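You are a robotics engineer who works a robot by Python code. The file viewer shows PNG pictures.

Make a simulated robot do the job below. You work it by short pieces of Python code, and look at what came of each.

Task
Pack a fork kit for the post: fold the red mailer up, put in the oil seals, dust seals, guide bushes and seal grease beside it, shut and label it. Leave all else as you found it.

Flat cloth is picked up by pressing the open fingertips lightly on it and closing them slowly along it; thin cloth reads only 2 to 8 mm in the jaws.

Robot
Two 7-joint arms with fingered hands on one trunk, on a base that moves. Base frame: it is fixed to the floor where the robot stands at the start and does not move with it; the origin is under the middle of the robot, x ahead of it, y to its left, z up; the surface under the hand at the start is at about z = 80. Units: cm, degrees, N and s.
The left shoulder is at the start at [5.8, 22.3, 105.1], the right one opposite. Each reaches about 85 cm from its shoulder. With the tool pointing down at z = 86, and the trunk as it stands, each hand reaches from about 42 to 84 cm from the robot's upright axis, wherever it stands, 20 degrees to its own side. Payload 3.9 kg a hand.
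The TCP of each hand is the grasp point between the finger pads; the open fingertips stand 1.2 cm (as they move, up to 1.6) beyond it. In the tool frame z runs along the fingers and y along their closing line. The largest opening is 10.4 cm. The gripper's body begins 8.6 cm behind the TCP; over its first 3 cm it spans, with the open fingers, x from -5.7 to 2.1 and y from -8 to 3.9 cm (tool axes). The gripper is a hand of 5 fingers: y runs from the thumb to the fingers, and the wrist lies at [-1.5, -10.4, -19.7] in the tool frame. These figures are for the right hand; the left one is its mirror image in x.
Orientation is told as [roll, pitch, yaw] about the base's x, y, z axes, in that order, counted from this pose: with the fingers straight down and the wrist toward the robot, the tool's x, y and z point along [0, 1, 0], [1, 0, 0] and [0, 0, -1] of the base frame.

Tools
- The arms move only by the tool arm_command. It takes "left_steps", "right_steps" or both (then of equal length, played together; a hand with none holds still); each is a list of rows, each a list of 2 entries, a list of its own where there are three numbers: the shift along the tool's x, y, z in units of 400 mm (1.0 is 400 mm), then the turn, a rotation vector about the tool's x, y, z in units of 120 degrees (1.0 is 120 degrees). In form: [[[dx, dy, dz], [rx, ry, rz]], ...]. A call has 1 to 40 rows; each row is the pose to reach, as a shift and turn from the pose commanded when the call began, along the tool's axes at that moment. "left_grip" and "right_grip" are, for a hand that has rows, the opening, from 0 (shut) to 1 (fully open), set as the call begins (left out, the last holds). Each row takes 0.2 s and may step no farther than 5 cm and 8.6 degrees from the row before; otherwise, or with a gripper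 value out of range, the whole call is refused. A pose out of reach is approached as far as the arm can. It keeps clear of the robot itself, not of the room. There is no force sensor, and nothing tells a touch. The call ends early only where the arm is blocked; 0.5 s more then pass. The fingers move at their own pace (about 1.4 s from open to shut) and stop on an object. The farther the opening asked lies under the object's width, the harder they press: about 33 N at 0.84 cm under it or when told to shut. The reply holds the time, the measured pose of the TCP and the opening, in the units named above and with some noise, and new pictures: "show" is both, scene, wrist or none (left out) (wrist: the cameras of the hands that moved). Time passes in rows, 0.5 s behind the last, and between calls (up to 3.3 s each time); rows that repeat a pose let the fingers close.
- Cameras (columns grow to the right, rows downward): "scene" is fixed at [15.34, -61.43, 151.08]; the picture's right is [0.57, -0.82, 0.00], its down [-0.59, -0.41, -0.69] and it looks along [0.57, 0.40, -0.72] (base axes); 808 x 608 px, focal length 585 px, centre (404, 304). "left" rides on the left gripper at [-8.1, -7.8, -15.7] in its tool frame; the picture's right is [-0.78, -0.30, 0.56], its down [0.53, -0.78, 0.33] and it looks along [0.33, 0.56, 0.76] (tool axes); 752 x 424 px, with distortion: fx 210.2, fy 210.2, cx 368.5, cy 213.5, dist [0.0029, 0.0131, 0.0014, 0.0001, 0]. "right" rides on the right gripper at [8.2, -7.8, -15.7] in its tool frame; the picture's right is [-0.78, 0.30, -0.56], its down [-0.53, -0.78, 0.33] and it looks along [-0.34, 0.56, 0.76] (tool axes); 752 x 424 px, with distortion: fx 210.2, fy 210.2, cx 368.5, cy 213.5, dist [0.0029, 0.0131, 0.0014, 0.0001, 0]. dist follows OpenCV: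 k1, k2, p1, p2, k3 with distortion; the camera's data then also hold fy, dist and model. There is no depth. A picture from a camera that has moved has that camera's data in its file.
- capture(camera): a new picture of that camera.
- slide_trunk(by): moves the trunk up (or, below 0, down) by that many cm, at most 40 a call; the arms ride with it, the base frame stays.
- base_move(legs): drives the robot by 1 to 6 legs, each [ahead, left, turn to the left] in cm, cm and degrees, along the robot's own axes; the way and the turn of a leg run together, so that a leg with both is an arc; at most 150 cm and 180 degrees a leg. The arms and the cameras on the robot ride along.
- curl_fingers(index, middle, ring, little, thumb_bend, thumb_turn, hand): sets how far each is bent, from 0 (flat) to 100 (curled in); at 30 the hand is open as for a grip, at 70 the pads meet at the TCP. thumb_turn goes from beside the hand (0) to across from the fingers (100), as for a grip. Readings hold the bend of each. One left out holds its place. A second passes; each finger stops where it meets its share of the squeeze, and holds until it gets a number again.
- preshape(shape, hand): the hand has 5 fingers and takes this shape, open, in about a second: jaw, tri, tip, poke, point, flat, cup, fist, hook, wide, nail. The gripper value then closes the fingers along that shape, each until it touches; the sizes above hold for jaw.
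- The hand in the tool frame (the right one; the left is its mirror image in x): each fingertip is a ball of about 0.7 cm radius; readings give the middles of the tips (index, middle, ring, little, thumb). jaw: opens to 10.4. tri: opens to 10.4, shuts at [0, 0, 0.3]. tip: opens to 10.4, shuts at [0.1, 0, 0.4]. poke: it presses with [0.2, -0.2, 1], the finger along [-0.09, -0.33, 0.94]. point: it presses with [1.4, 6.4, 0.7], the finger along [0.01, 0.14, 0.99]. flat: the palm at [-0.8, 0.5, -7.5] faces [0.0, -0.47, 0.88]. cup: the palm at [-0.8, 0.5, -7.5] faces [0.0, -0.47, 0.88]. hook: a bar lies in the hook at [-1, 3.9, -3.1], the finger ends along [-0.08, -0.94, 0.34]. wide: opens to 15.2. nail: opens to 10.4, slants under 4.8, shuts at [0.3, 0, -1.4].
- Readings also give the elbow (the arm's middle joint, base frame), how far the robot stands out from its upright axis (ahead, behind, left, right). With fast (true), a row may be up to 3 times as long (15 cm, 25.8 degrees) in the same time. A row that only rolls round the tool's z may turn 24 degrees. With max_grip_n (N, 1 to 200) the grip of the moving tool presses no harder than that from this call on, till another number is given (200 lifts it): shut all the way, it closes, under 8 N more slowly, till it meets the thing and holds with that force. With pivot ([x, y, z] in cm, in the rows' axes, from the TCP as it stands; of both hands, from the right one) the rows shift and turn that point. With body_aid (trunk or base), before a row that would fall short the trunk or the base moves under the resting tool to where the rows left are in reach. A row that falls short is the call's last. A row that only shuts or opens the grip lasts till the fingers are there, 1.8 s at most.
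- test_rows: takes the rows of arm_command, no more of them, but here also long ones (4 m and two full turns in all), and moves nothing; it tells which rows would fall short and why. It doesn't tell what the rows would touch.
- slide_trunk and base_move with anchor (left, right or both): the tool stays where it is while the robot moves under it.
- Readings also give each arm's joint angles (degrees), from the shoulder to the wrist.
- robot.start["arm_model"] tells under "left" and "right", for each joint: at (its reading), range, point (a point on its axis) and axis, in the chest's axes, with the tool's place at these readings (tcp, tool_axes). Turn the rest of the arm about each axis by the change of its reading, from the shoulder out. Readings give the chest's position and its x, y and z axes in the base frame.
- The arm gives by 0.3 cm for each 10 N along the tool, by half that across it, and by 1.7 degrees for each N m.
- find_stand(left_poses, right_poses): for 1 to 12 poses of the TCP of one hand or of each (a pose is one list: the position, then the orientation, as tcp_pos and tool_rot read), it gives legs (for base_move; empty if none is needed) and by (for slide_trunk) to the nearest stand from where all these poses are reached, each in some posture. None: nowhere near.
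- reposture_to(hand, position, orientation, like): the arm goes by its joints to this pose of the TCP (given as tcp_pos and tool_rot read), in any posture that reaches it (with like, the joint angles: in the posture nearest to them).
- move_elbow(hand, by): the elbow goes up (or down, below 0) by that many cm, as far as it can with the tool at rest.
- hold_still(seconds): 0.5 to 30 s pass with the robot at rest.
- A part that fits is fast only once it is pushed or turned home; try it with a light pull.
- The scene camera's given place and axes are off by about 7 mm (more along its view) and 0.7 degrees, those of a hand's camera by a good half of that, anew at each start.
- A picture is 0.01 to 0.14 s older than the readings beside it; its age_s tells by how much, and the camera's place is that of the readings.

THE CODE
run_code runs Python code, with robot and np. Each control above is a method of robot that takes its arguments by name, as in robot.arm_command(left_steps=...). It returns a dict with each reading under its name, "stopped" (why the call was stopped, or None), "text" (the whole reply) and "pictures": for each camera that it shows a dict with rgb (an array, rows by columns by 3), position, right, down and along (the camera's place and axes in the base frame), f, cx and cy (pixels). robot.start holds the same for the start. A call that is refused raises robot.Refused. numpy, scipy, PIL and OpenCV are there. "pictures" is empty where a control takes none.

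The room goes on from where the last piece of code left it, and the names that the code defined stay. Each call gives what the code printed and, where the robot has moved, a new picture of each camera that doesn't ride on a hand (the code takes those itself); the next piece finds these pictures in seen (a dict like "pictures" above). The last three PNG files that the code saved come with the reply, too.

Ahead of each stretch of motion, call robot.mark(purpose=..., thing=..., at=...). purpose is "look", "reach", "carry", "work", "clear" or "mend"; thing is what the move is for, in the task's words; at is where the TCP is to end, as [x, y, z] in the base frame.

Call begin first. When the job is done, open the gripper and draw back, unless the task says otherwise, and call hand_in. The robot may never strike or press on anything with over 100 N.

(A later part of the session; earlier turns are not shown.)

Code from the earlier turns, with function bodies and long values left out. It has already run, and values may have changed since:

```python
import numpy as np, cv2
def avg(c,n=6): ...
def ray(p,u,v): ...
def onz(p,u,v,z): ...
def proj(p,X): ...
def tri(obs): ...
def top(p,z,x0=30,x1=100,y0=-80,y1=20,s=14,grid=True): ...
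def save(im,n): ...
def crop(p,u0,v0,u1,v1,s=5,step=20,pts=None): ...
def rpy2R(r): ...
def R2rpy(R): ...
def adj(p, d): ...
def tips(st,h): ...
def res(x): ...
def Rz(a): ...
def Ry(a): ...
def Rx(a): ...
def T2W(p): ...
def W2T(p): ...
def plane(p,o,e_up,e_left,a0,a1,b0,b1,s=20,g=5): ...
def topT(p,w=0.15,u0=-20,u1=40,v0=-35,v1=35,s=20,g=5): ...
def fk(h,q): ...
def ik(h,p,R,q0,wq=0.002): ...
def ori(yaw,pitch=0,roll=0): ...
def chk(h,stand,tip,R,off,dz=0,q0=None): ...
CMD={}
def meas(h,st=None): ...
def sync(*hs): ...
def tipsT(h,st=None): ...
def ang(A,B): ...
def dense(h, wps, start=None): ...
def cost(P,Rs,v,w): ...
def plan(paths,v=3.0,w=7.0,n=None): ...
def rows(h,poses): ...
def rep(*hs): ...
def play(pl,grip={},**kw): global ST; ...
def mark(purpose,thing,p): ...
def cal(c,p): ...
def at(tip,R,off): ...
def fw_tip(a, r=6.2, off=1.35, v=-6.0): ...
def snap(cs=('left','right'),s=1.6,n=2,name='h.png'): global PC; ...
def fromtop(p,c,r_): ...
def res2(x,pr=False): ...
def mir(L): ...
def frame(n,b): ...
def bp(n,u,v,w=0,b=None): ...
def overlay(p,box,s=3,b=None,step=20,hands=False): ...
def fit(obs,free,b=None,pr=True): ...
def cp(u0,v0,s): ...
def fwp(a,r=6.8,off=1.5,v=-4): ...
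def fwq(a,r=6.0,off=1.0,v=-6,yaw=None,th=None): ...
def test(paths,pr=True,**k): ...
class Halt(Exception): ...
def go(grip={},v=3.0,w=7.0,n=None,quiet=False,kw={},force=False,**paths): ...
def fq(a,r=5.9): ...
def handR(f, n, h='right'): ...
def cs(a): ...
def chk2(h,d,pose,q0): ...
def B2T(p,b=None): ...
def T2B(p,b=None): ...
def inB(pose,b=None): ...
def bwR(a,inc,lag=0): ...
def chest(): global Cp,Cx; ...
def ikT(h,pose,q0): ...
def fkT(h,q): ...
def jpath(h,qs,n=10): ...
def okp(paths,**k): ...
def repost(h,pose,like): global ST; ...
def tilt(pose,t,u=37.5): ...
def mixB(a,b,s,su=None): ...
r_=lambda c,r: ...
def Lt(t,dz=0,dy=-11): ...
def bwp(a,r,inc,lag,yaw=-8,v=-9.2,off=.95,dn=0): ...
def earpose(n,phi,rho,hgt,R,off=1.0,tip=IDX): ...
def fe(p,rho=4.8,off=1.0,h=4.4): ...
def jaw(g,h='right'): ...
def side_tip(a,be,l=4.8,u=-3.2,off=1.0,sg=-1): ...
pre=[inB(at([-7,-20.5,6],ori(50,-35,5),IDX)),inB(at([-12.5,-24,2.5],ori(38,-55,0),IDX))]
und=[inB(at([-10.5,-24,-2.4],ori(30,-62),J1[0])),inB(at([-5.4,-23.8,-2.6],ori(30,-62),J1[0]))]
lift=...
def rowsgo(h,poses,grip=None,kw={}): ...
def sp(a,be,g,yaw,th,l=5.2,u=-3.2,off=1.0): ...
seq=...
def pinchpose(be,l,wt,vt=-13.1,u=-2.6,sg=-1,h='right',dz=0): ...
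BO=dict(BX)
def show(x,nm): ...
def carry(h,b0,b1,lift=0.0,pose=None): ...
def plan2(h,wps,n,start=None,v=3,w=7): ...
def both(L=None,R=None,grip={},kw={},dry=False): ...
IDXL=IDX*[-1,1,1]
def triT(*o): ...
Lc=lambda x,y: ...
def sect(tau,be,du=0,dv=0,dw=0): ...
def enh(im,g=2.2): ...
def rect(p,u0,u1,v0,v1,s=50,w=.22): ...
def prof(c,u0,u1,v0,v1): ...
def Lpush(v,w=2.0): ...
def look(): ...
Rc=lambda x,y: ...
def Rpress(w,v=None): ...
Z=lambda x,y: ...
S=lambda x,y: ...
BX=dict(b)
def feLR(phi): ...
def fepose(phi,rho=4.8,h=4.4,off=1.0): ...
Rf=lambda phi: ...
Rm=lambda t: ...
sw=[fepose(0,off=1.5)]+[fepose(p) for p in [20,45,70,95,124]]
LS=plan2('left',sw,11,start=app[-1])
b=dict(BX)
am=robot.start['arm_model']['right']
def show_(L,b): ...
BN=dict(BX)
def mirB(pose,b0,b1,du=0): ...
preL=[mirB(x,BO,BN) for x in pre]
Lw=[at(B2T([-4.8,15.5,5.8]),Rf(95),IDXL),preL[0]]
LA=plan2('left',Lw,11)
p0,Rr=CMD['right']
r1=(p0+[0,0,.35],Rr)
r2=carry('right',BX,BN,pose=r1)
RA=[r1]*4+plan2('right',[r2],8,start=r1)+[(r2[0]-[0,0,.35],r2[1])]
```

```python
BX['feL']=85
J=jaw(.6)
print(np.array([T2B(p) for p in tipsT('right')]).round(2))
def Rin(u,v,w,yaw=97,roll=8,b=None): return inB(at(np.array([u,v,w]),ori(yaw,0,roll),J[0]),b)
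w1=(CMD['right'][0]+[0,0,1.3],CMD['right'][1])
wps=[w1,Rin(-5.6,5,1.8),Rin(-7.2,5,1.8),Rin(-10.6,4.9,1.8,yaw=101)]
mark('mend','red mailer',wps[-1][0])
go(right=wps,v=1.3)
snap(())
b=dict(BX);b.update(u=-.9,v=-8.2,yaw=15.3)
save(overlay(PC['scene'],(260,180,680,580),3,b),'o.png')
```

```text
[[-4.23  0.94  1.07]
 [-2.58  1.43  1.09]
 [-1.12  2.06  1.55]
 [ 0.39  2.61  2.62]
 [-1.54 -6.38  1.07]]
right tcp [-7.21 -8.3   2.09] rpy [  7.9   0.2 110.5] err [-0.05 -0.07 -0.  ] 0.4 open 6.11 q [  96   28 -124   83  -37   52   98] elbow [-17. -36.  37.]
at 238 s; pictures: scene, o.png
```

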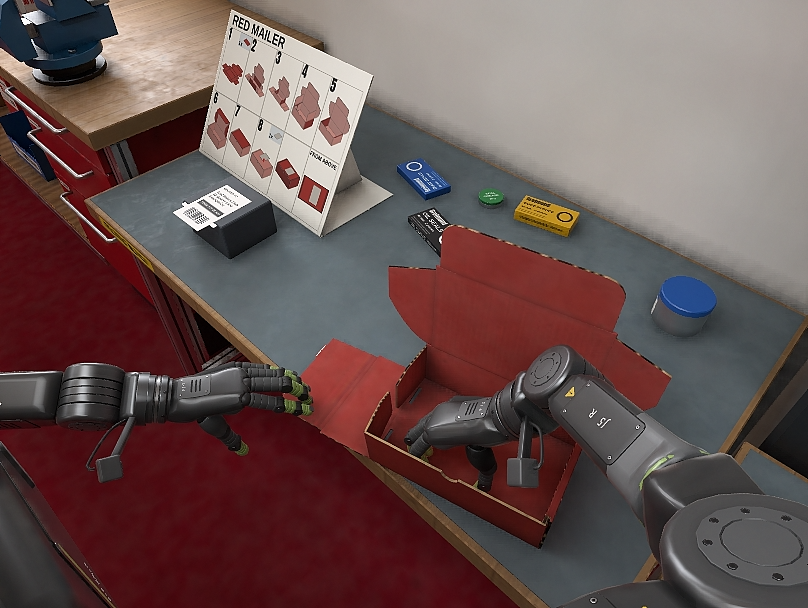

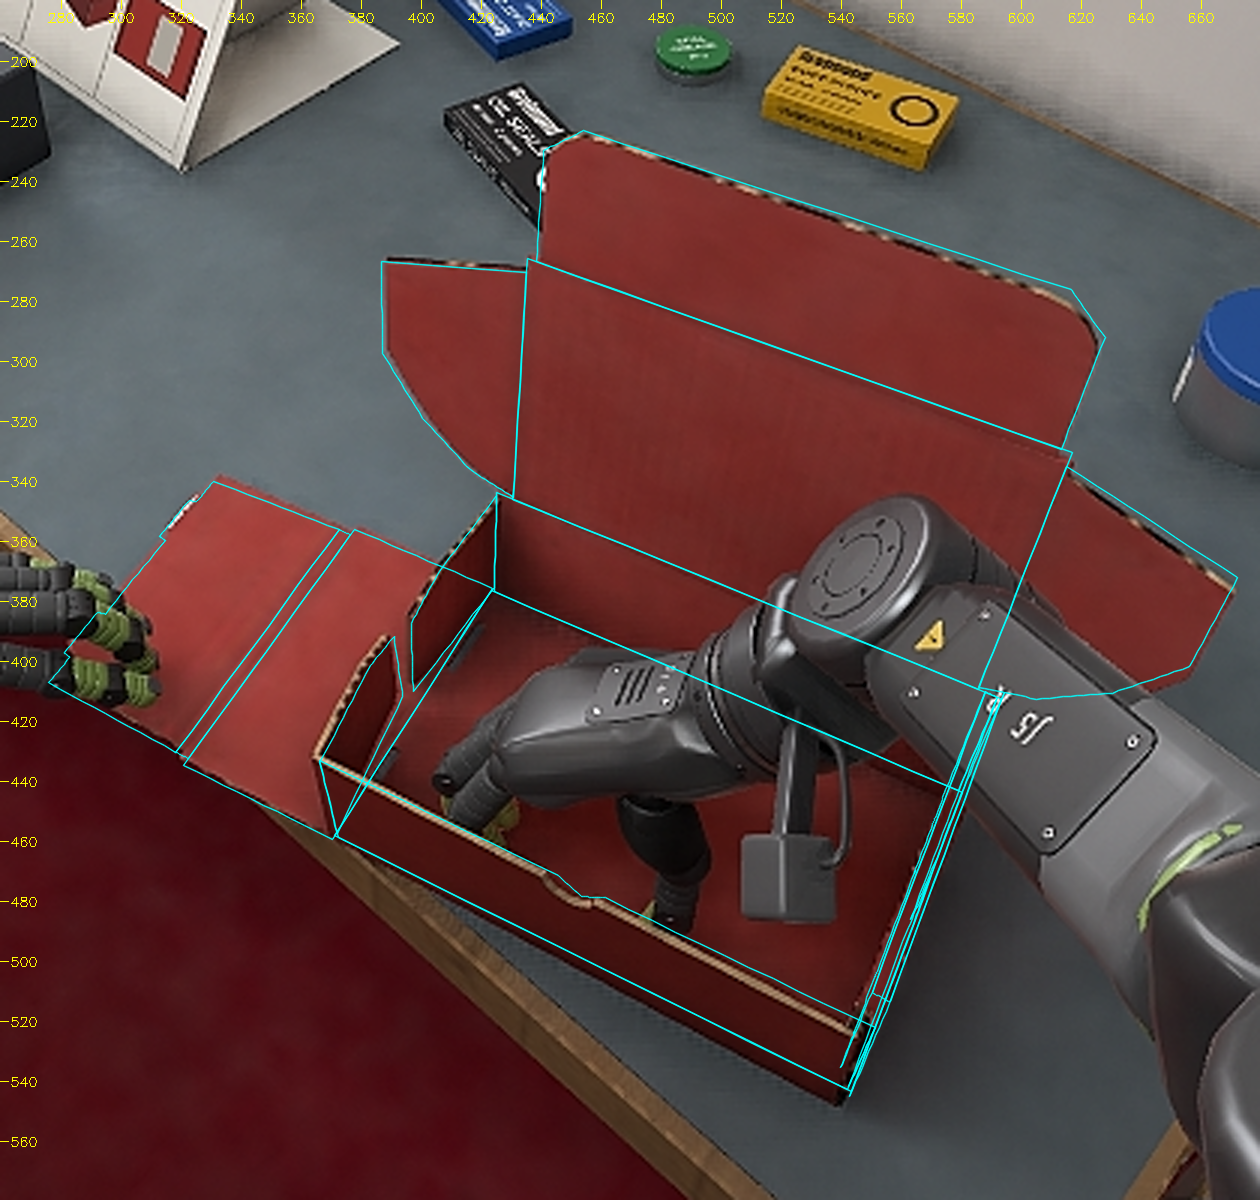

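```python
S=lambda x,y:(260+x/3-.5,180+y/3-.5)
obs=[('scene','iL',7.1,28,S(221,475)),('scene','fw',-15.42,11.6,S(319,755)),('scene','fw',-15.42,-11.6,S(853,1031)),('scene','oR',-7.85,-11.95,S(840,1104)),('scene','wiL',27.25,17.75,S(383,259)),('scene','lid',30.35,-10.95,S(1072,457)),('scene','wiR',27.25,-17.75,S(1232,587)),('scene','bw',15.45,11.78,S(498,492)),('scene','oL',-7.85,11.95,S(333,837))]
BX=fit(obs,['u','v','yaw','fw','bw','lid'],b)
for v in [24,26,28]: print(v,(-11.3-BX['u']+v*np.sin(np.radians(BX['yaw'])))/np.cos(np.radians(BX['yaw'])))
for v in [24,26,28]: print(v,(-11.3-BO['u']-v*np.sin(np.radians(BO['yaw'])))/np.cos(np.radians(BO['yaw'])))
preL=[mirB(x,BO,BX) for x in pre];undL=[mirB(x,BO,BX) for x in und];liftL=[mirB(x,BO,BX) for x in lift]
JL=np.array([[-.6,5.9,.3],[1.1,5.9,.4],[2.8,6,0],[4.3,5.7,-1.9],[0,-6,.2]])
for P in preL+undL+liftL:
    t=P[0]+JL@P[1].T
    print(P[0].round(1),'T u',t[:,0].round(1),'w',t[:,2].round(1),'B',[T2B(x)[:2].round(1).tolist() for x in t[:4]])
save(np.vstack([overlay(PC['left'],(200,80,560,330),3),overlay(PC['right'],(200,80,560,330),3)]),'o2.png')
```

```text
{'u': -1.1, 'v': -8.1, 'yaw': 14.0, 'fw': 83.5, 'bw': 91.5, 'lid': -2.9} res [-0.8  0.1 -0.3  0.5  1.7 -0.2 -0.6 -0.6  0.8 -0.4 -0.3  0.6  1.3  0.1 -0.1  0.2 -1.8 -0.8]
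24 -4.518848945243083
26 -4.018975154438298
28 -3.5191013636335113
24 -3.4285639585029464
26 -2.881425872338472
28 -2.334287786173997
[-17.   13.9   1.8] T u [-13.4 -12.3 -11.3 -11.3 -20.9] w [ 5.   4.8  5.1  6.3 -1.8] B [[-7.4, 21.0], [-6.0, 22.0], [-4.7, 23.1], [-4.3, 25.2]]
[-22.3  14.3  -3.3] T u [-19.3 -18.5 -18.  -19.  -25.3] w [ 1.3  1.3  1.6  2.4 -8.3] B [[-12.7, 24.2], [-11.6, 25.5], [-10.7, 27.0], [-11.2, 29.2]]
[-19.9  14.1  -7.4] T u [-17.1 -16.6 -16.4 -17.8 -22.4] w [ -2.3  -2.4  -2.1  -1.5 -12.8] B [[-10.5, 24.0], [-9.6, 25.5], [-9.0, 27.1], [-9.8, 29.3]]
[-14.9  15.1  -7.6] T u [-12.1 -11.6 -11.4 -12.8 -17.4] w [ -2.5  -2.6  -2.3  -1.7 -13. ] B [[-5.4, 23.8], [-4.5, 25.2], [-3.9, 26.9], [-4.7, 29.1]]
[-14.8  15.8  -4.8] T u [-12.1 -11.5 -11.3 -12.6 -17.4] w [  0.3   0.3   0.5   1.2 -10.1] B [[-5.2, 24.4], [-4.3, 25.8], [-3.7, 27.4], [-4.5, 29.7]]
[-13.9  16.1  -1.4] T u [-11.3 -10.6 -10.2 -11.3 -16.3] w [ 3.7  3.6  3.9  4.5 -6.8] B [[-4.4, 24.3], [-3.4, 25.6], [-2.6, 27.2], [-3.2, 29.5]]
[-12.6  14.6   3.5] T u [-10.4  -9.3  -8.7  -9.3 -14.7] w [ 8.6  8.5  8.8  9.4 -1.9] B [[-4.0, 22.1], [-2.7, 23.2], [-1.6, 24.6], [-1.7, 26.9]]
[-10.8  11.5   7.4] T u [ -9.1  -7.7  -6.6  -6.7 -12.8] w [12.2 12.1 12.4 13.2  2.2] B [[-3.7, 18.1], [-2.2, 18.8], [-0.8, 19.8], [-0.2, 22.1]]
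[-8.8  7.4  9.2] T u [ -7.7  -6.1  -4.7  -4.2 -10.4] w [13.8 13.8 14.1 14.9  4.2] B [[-3.5, 13.2], [-1.8, 13.5], [-0.2, 14.1], [0.8, 16.1]]
at 238 s; pictures: o2.png
```

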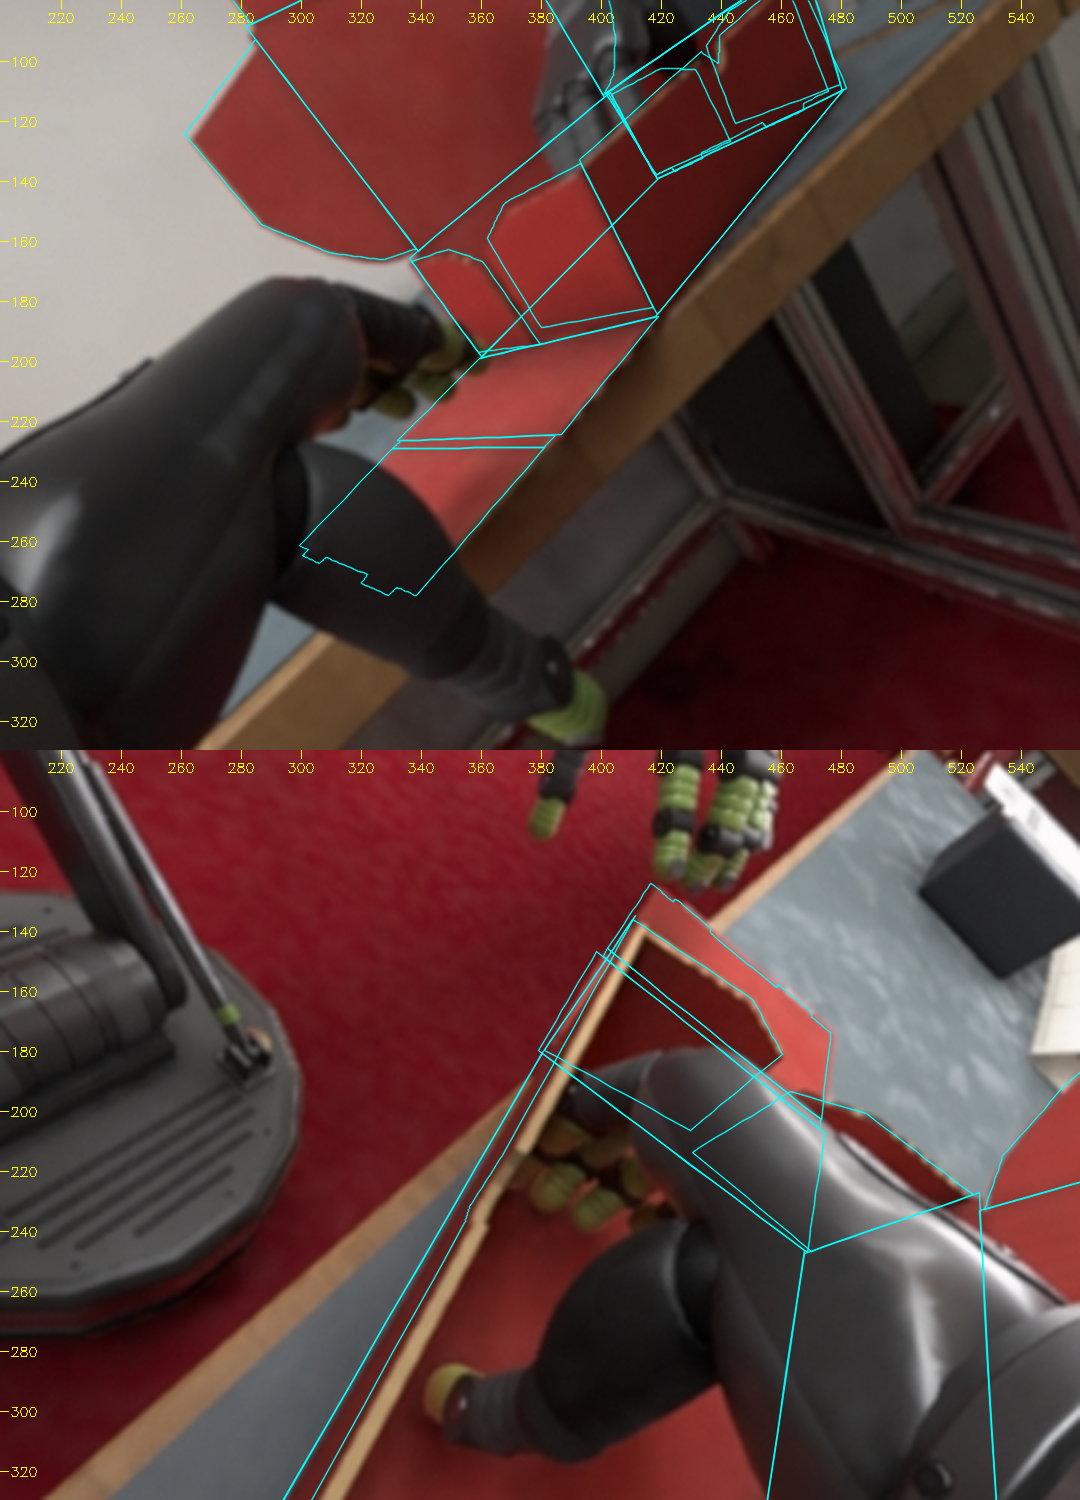

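```python
preL=[mirB(x,BO,BX,-.6) for x in pre];undL=[mirB(x,BO,BX,-1.15) for x in und]
liftL=[mirB(x,BO,BX,d) for x,d in zip(lift,[-1.15,-.9,.1,1.1,1.9])]
seqL=[mirB(x,BO,BX,2.2) for x in seq]
Rh=lambda w:inB((np.array([-2.0,-4.2,w]),ori(97)))
RA=plan2('right',[Rin(-4.5,1.2,2.1,99,4),Rh(2.2),Rh(.7)],8)
LA=plan2('left',[preL[1]]+undL,10)
both(LA+plan2('left',liftL,12,start=undL[-1])+seqL,RA,dry=True)
mark('reach','left side wall',undL[-1][0])
both(LA,RA,grip={'left':1.0})
snap()
im=overlay(PC['scene'],(220,320,420,500),6)
for v in np.arange(-5,25,1.):
    q=(proj(PC['scene'],T2W([-11.3,v,0]))-[220,320]+.5)*6;cv2.circle(im,(int(q[0]),int(q[1])),2,(255,255,0),-1)
save(im,'o.png')
print(tipsT('left').round(1))
```

```text
31 rows ok
left tcp [-15.89  15.11  -7.63] rpy [  0.5 -62.  -16.4] err [ 0.12  0.29 -0.04] 0.2 open 10.15 q [-29   9  -9  95  -6  37   8] elbow [-62.  27.   8.]
right tcp [ -2.19 -12.71   1.44] rpy [ -0.   -0.4 111. ] err [-0.17 -0.05  0.74] 0.4 open 6.41 q [  92   33 -120   75  -38   55   86] elbow [-18. -38.  35.]
[[-13.2  13.6  -2.5]
 [-12.6  15.2  -2.6]
 [-12.4  16.9  -2.3]
 [-13.8  18.9  -1.7]
 [-18.4  15.7 -12.9]]
at 241 s; pictures: scene, h.png, o.png
```

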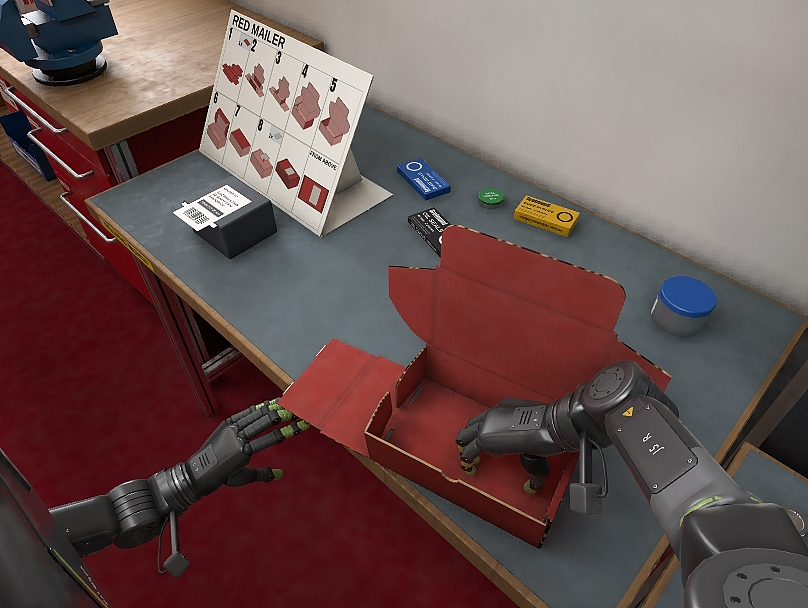

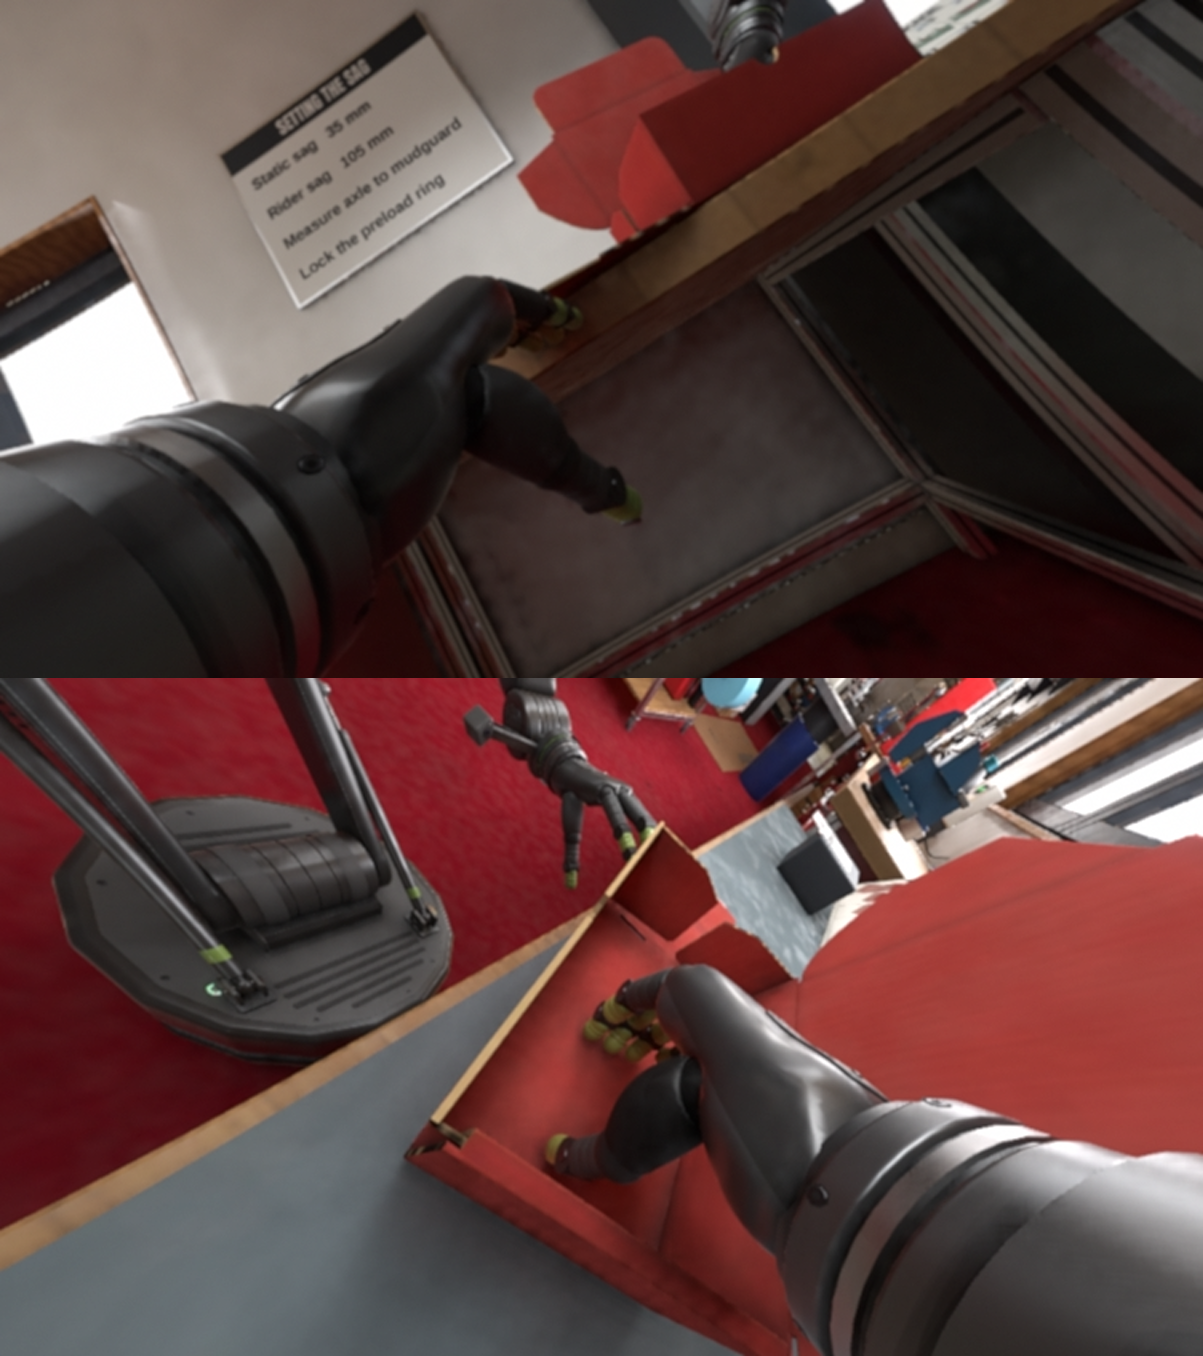

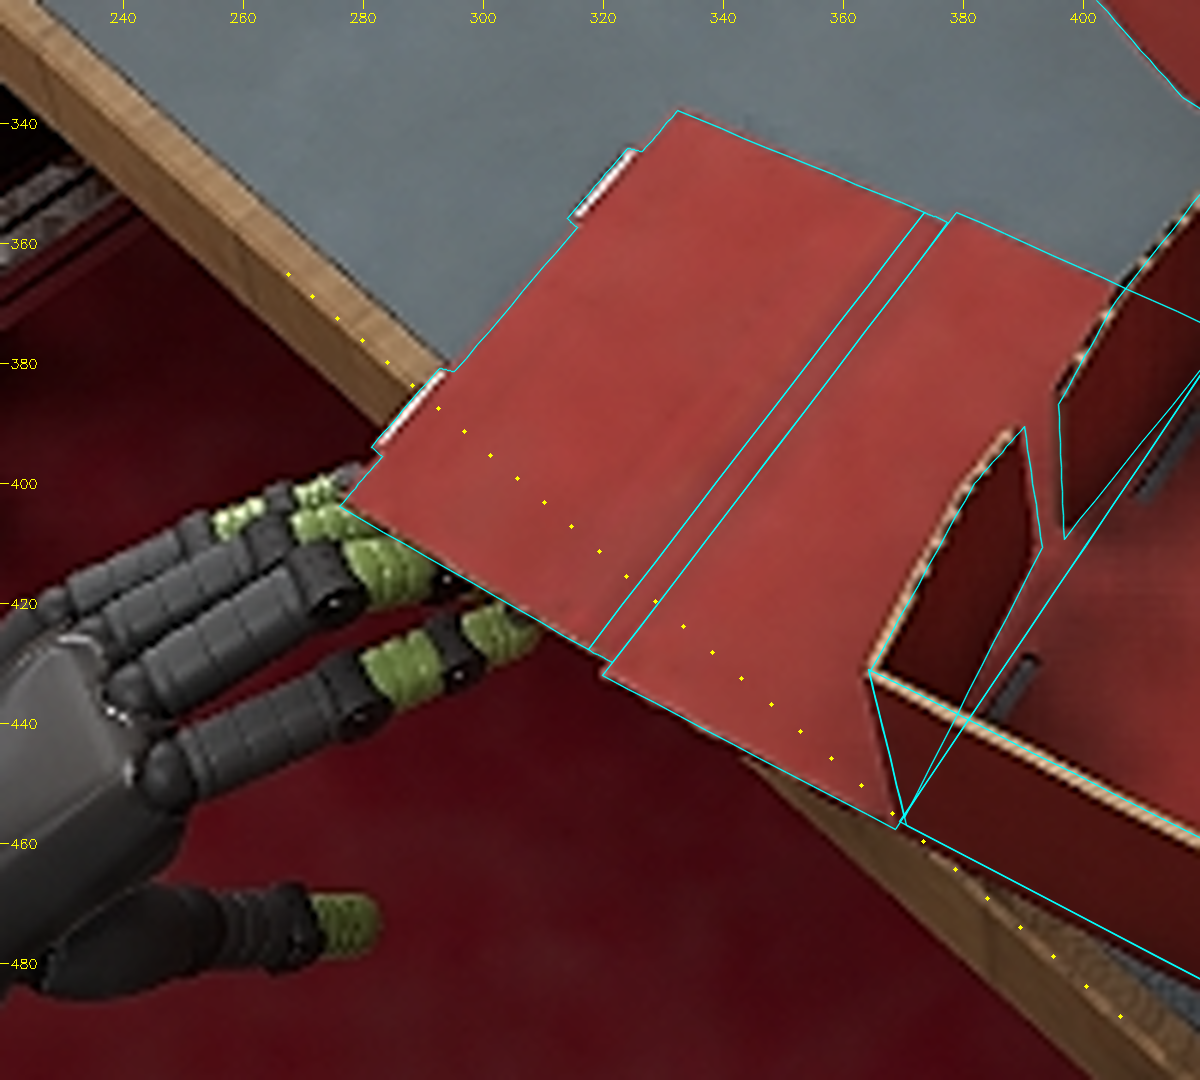

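```python
liftL=[mirB(x,BO,BX,d) for x,d in zip(lift,[-1.15,-.9,-.1,.7,1.8])]
mark('work','left side wall',liftL[-1][0])
both(plan2('left',liftL,13))
snap()
save(crop(PC['scene'],260,280,480,480,5),'o.png')
print(np.array([T2B(p) for p in tipsT('left')]).round(1))
```

```text
left tcp [-6.98  8.15  9.18] rpy [  0.4 -54.  -63.2] err [ 0.12  0.3  -0.04] 0.3 open 10.14 q [ 29  55 -56 108  -5  20  55] elbow [-37.  49.  18.]
[[-1.6 13.6 13.4]
 [ 0.1 13.7 13.7]
 [ 1.7 14.3 14. ]
 [ 2.8 16.4 14.9]
 [-2.6 20.5  4.3]]
at 245 s; pictures: scene, h.png, o.png
```

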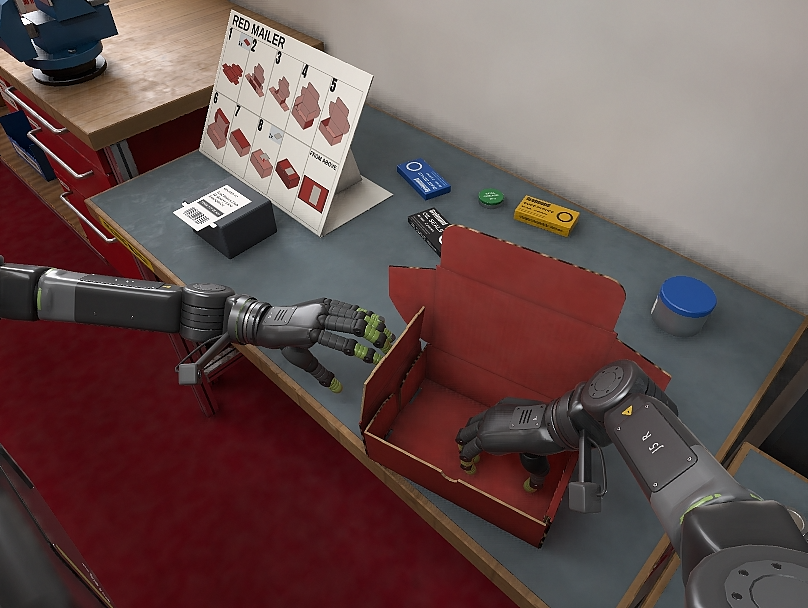

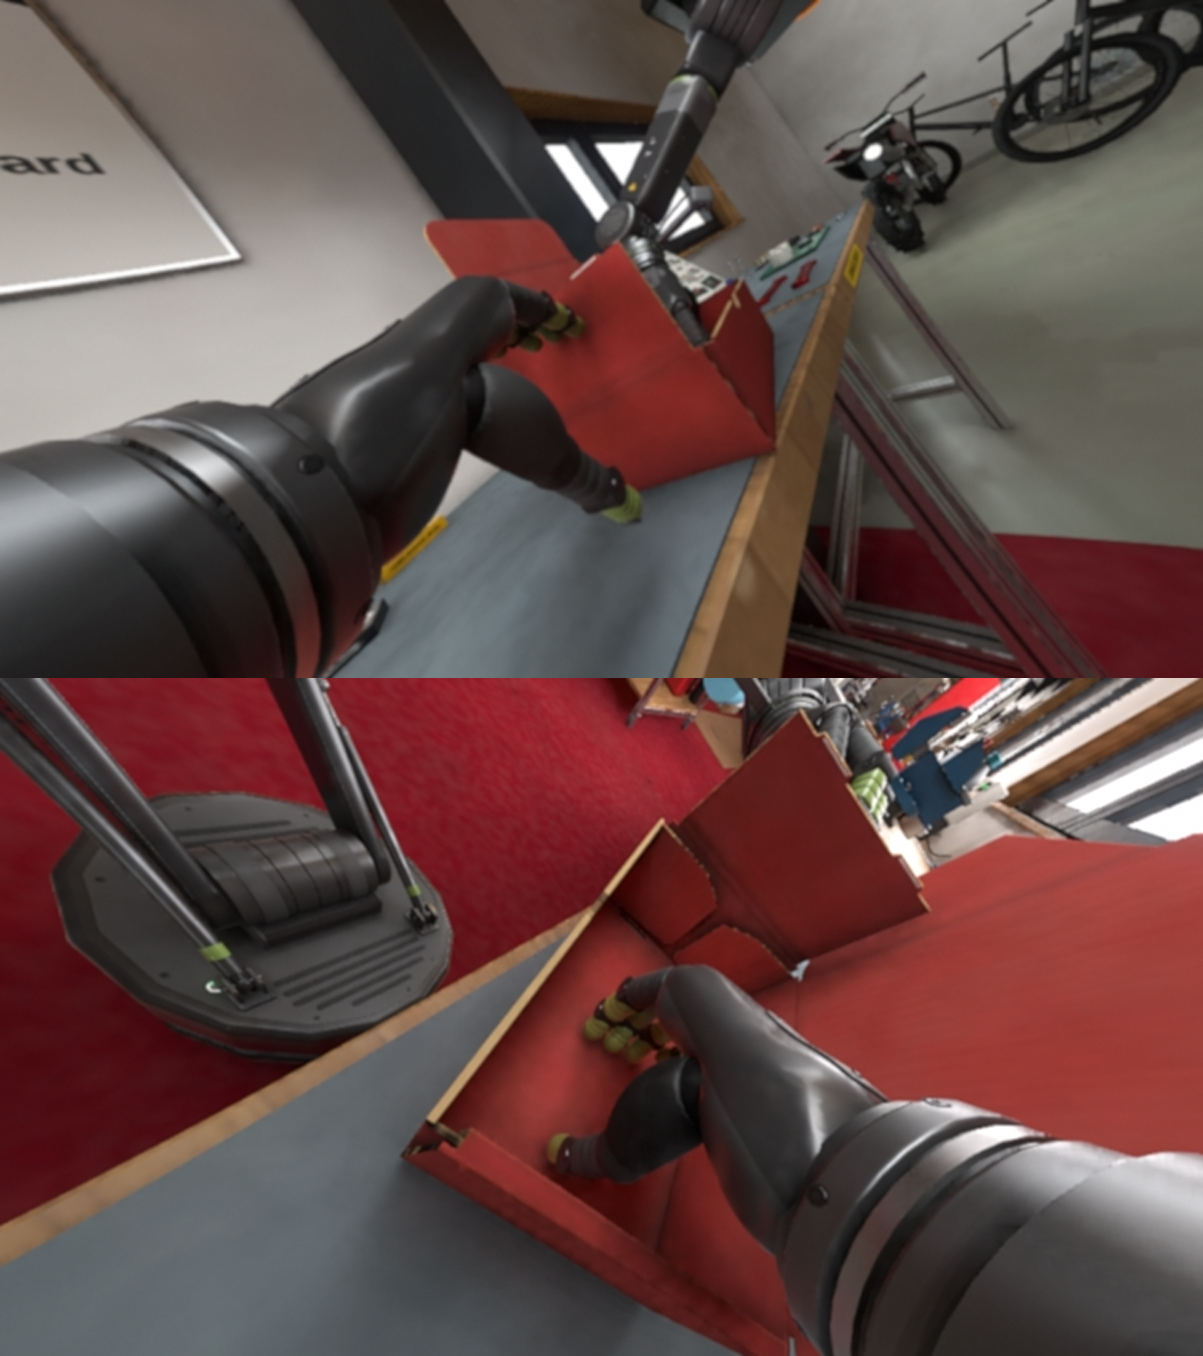

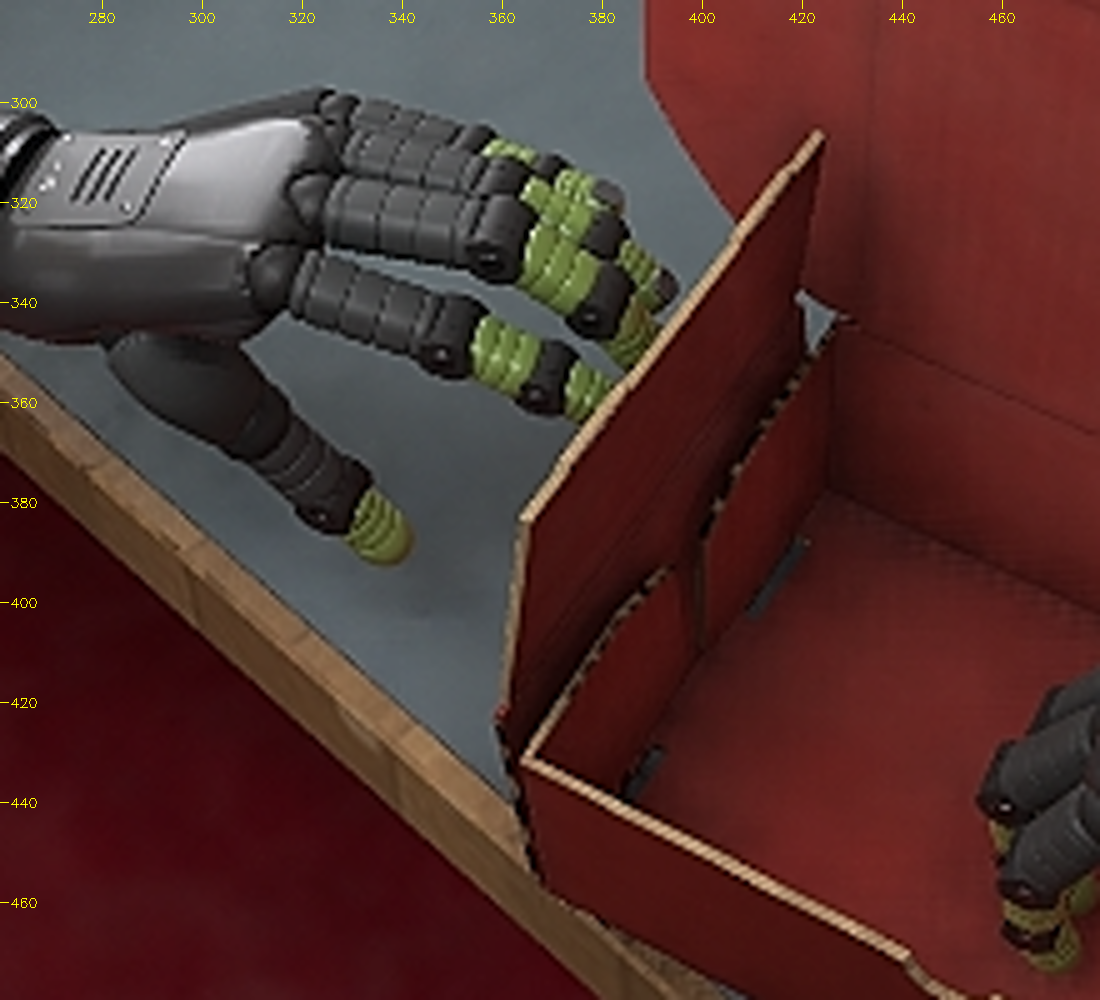

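```python
mark('work','left inner wall',seqL[-1][0])
both(seqL,grip={'left':.65},kw=dict(max_grip_n=12))
snap()
b=dict(BX);b.update(oL=87,sL=70,iL=48,feL=88,beL=90)
save(np.hstack([overlay(PC['scene'],(330,320,480,480),5,b),overlay(PC['right'],(370,70,520,230),5,b)]),'o.png')
print(np.array([T2B(p) for p in tipsT('left')]).round(1))
for a in [(135,4.4,4.9),(150,4.3,4.5),(155,4.3,4.4),(180,4.1,4.1)]:
    P,g,th=pinchpose(*a,vt=12.95,u=-.4,sg=1,h='left');print(a,T2B(P[0]).round(2),round(g,3),round(th,1))
```

```text
left tcp [-3.77  1.39  6.95] rpy [  0.  -30.9 -76.1] err [0.08 0.13 0.15] 0.2 open 6.59 q [  78   42 -104   98  -21   15   90] elbow [-23.  43.  29.]
[[-1.   6.3  8.6]
 [ 0.7  6.1  8.7]
 [ 2.4  6.9  8.8]
 [ 3.9  7.2 10. ]
 [-0.2 13.   4.7]]
(135, 4.4, 4.9) [-0.4  10.21  5.7 ] 0.396 -11.2
(150, 4.3, 4.5) [-0.4  10.58  5.04] 0.315 -7.0
(155, 4.3, 4.4) [-0.4  10.71  4.85] 0.285 -5.1
(180, 4.1, 4.1) [-0.4  11.53  4.31] 0.119 1.7
at 248 s; pictures: scene, h.png, o.png
```

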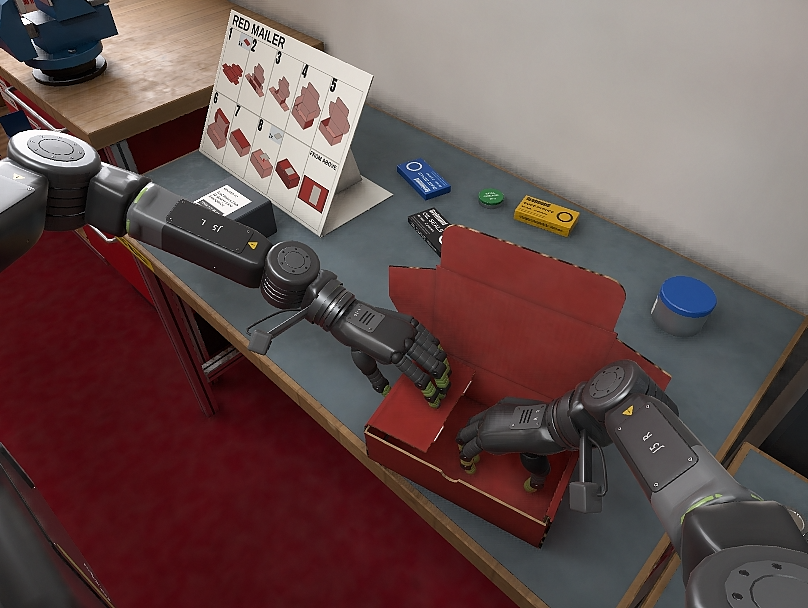

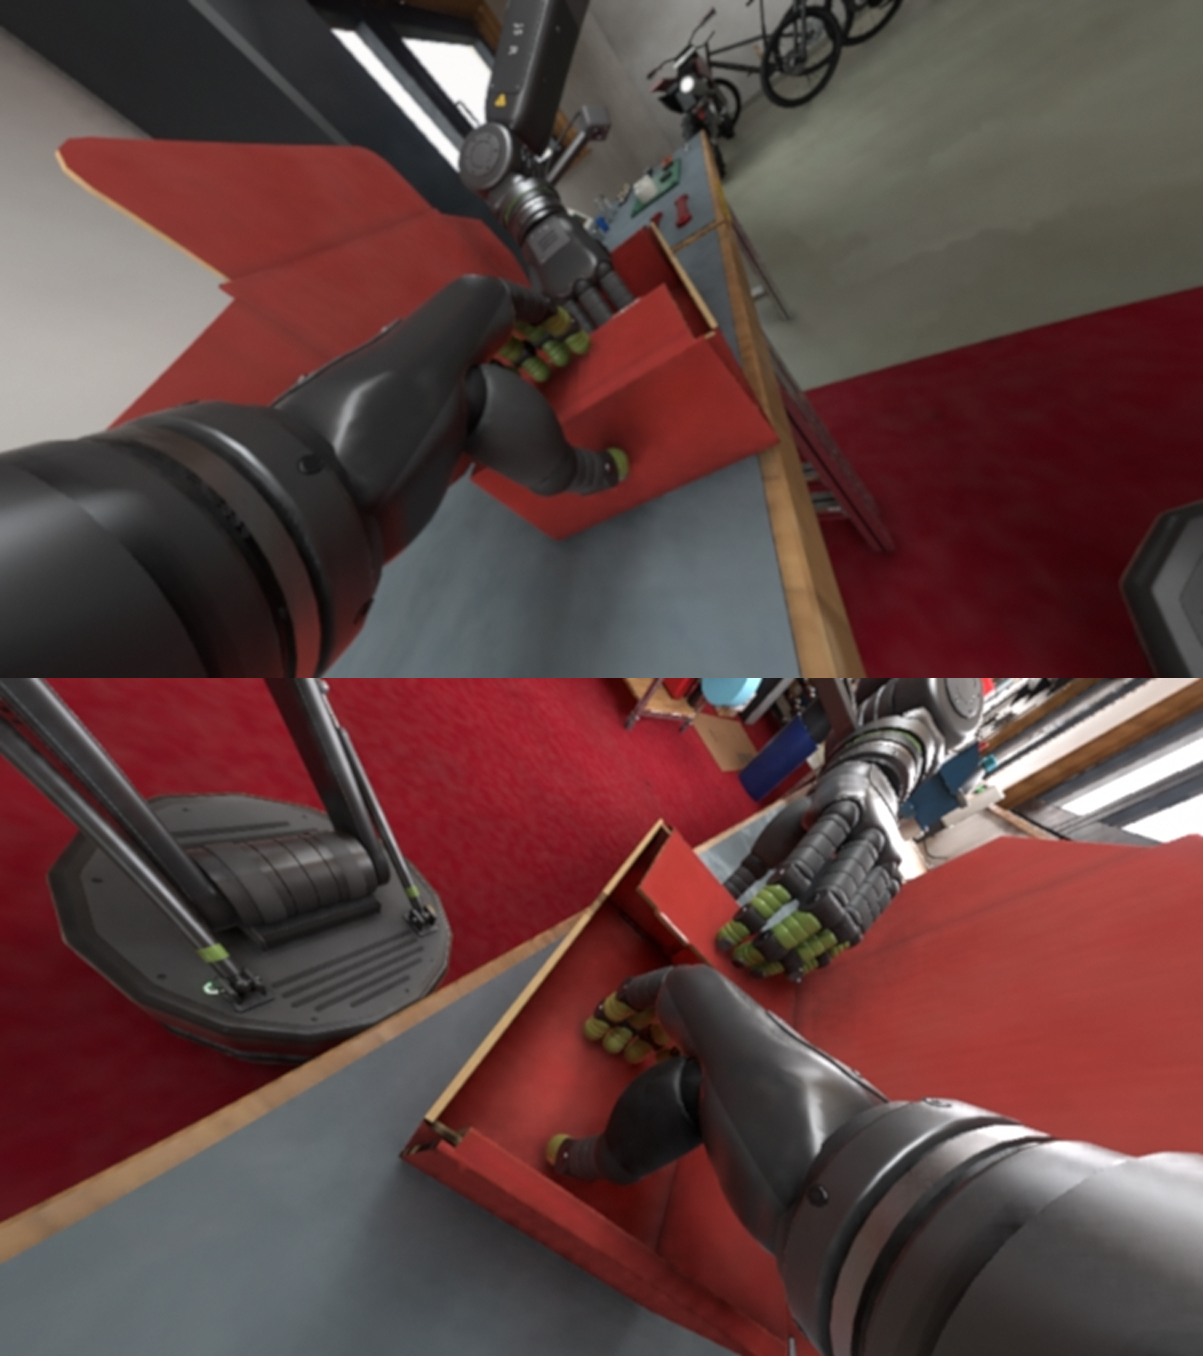

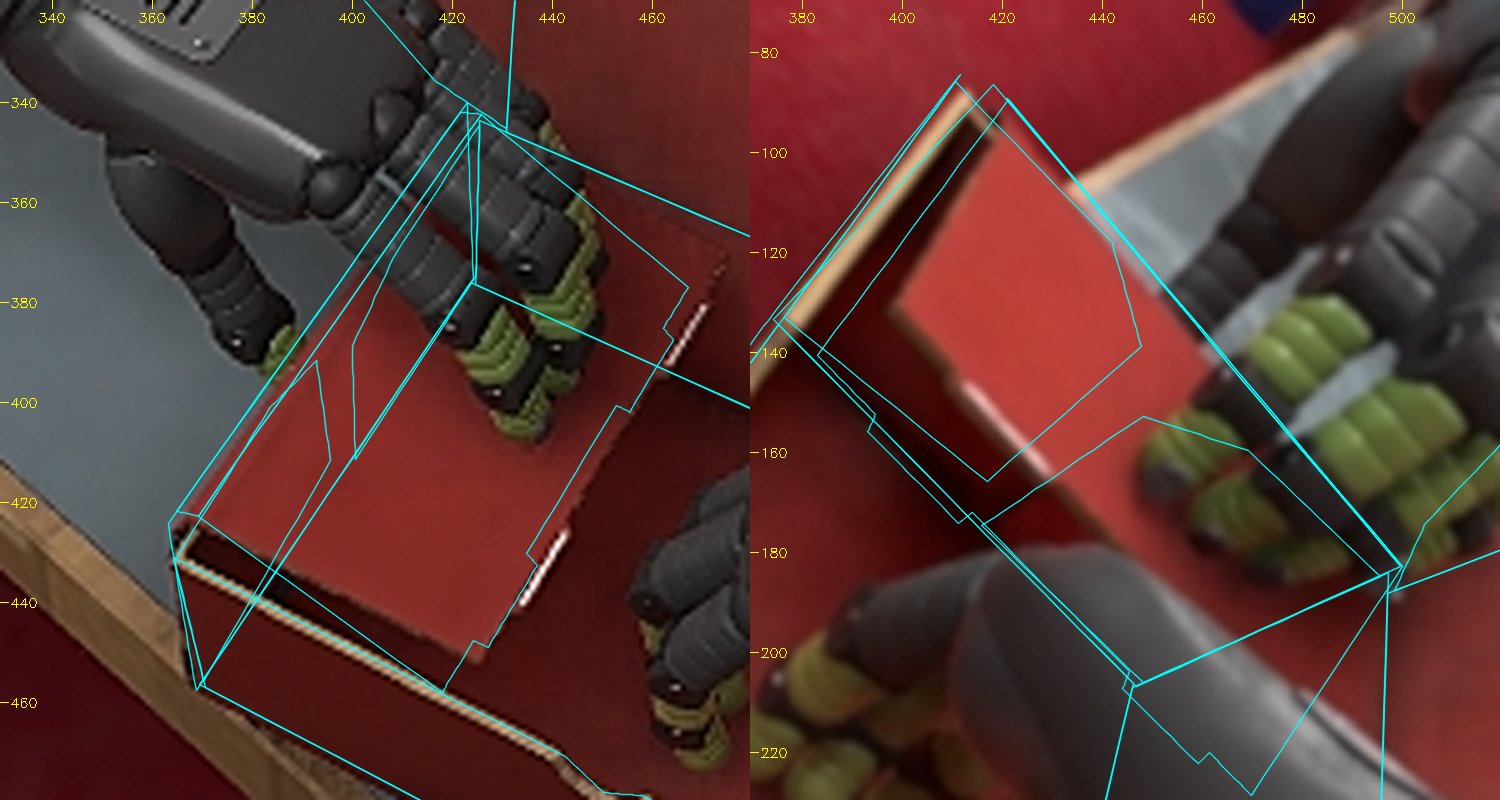

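```python
S=lambda x,y:(330+x/5-.5,320+y/5-.5);Lp=lambda x,y:(x/1.6-.2,y/1.6-.2)
obs=[('scene','iL',-7.15,28,S(482,660)),('scene','iL',7.1,28,S(727,258)),('scene','iL',-5.4,28.3,S(523,605)),('scene','iL',-2.7,28.3,S(568,533)),('scene','iL',2.7,28.3,S(669,364)),('scene','iL',5.4,28.3,S(706,305)),
('right','iL',-7.15,28,(370+140/5-.5,70+310/5-.5)),('left','oL',-7.85,11.95,Lp(778,440)),('left','oL',-7.85,19.85,Lp(718,331)),('left','oL',7.8,11.95,Lp(556,540)),('left','oL',7.8,19.85,Lp(470,475)),('left','iL',-7.15,28,Lp(666,284))]
b=fit(obs,['u','v','yaw','oL','sL','iL'],b)
snap((),n=8)
save(np.hstack([enh(overlay(PC['left'],(340,150,500,350),5,b),1.3),enh(crop(PC['left'],410,165,490,265,10,10),1.3)]),'o.png')
```

```text
{'u': -1.2, 'v': -7.8, 'yaw': 13.6, 'oL': 90.9, 'sL': 95.9, 'iL': -2.2} res [ -1.4   0.5   0.1  -1.1  -0.6   1.5   0.6  -0.7  -0.6   2.1   0.9  -0.7  -2.4  -1.    0.7  -0.7 -12.2  -0.7  -1.9   0.1  -4.6   0.1  -1.    0.1]
at 248 s; pictures: o.png
```

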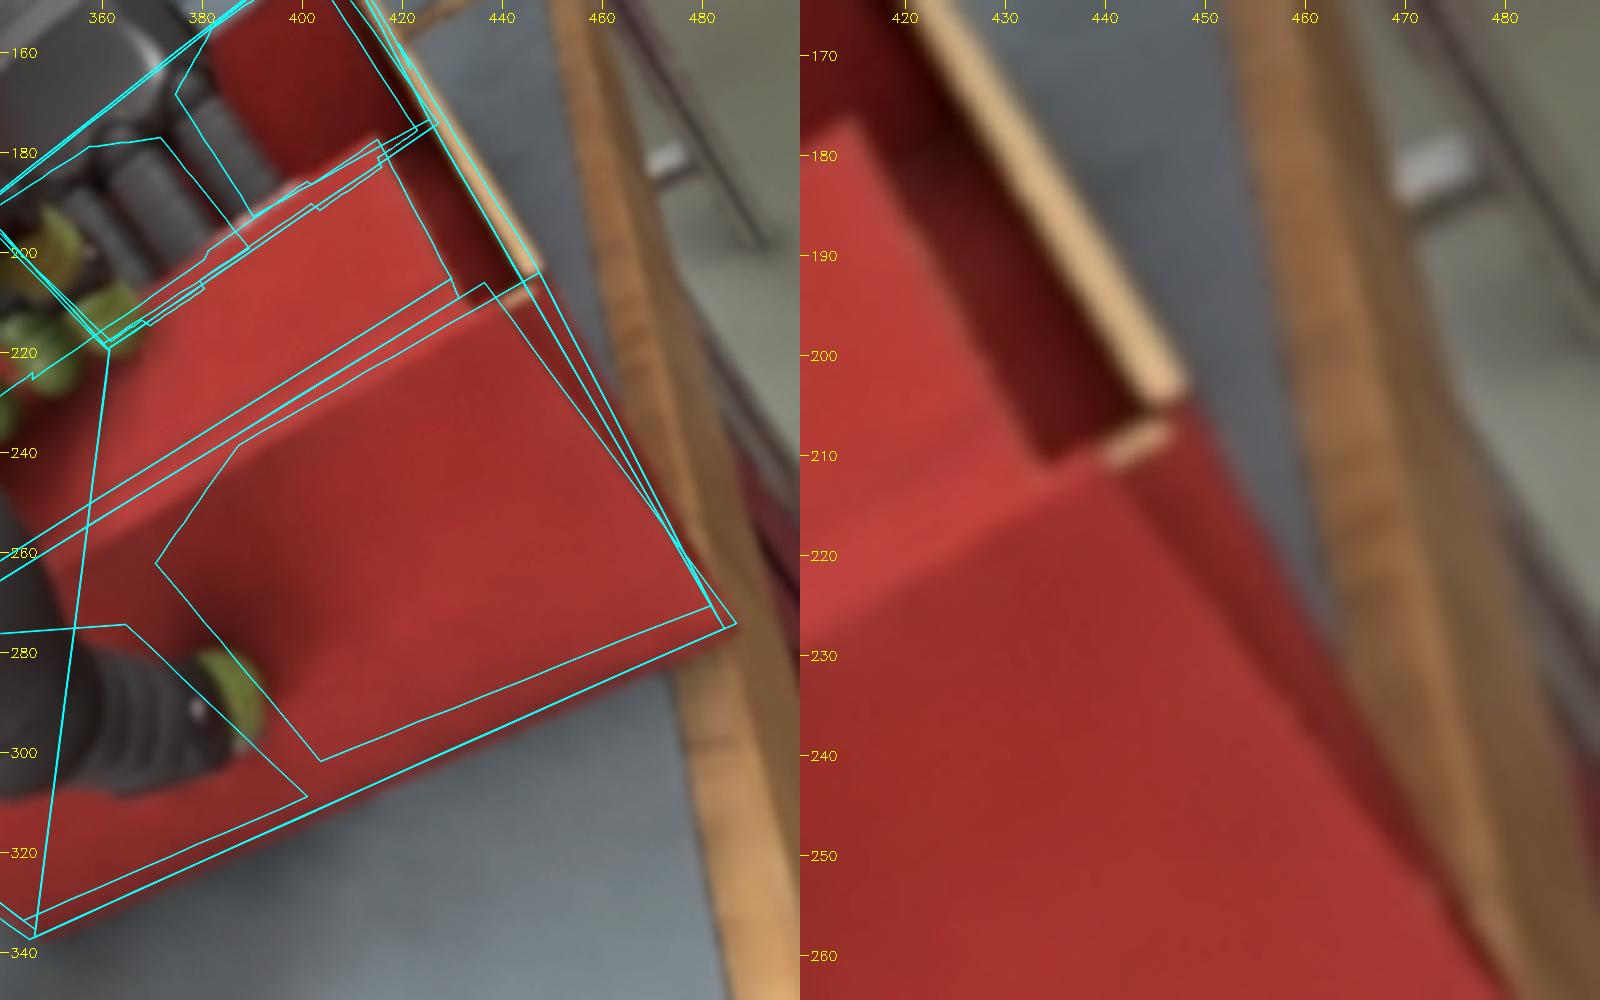

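```python
obs[8]=('left','oL',-7.85,19.8,(440,212));obs[10]=('left','oL',7.8,19.8,Lp(470,475))
b=fit(obs,['u','v','yaw','oL','sL','iL'],b)
BX.update(u=-1.15,v=-7.95,yaw=13.8,oL=90,sL=85,iL=10,feL=90,beL=90)
PP=lambda be,l,wt:pinchpose(be,l,wt,vt=12.9,u=-.3,sg=1,h='left')
P1=PP(120,4.6,4.9);P2=PP(135,4.4,4.8);P3=PP(150,4.3,4.5)
print(P1[1:],P2[1:],P3[1:])
LA=plan2('left',[P1[0],P2[0],P3[0]],7)
both(LA,dry=True)
```

```text
{'u': -1.2, 'v': -7.8, 'yaw': 13.4, 'oL': 90.9, 'sL': 95.4, 'iL': -1.6} res [-1.6  0.4  0.2 -1.1 -0.7  1.4  0.5 -0.7 -0.6  2.1  1.  -0.6 -2.3 -1.1  0.5 -0.4 -3.5 -5.1 -2.1 -0.  -4.3  0.3 -1.   0.2]
(np.float64(0.4769578242477735), np.float64(-19.47616199538388)) (np.float64(0.3935227138731037), np.float64(-12.330644505479507)) (np.float64(0.30994471469109147), np.float64(-7.088463512324326))
7 rows ok
at 248 s; pictures: scene
```

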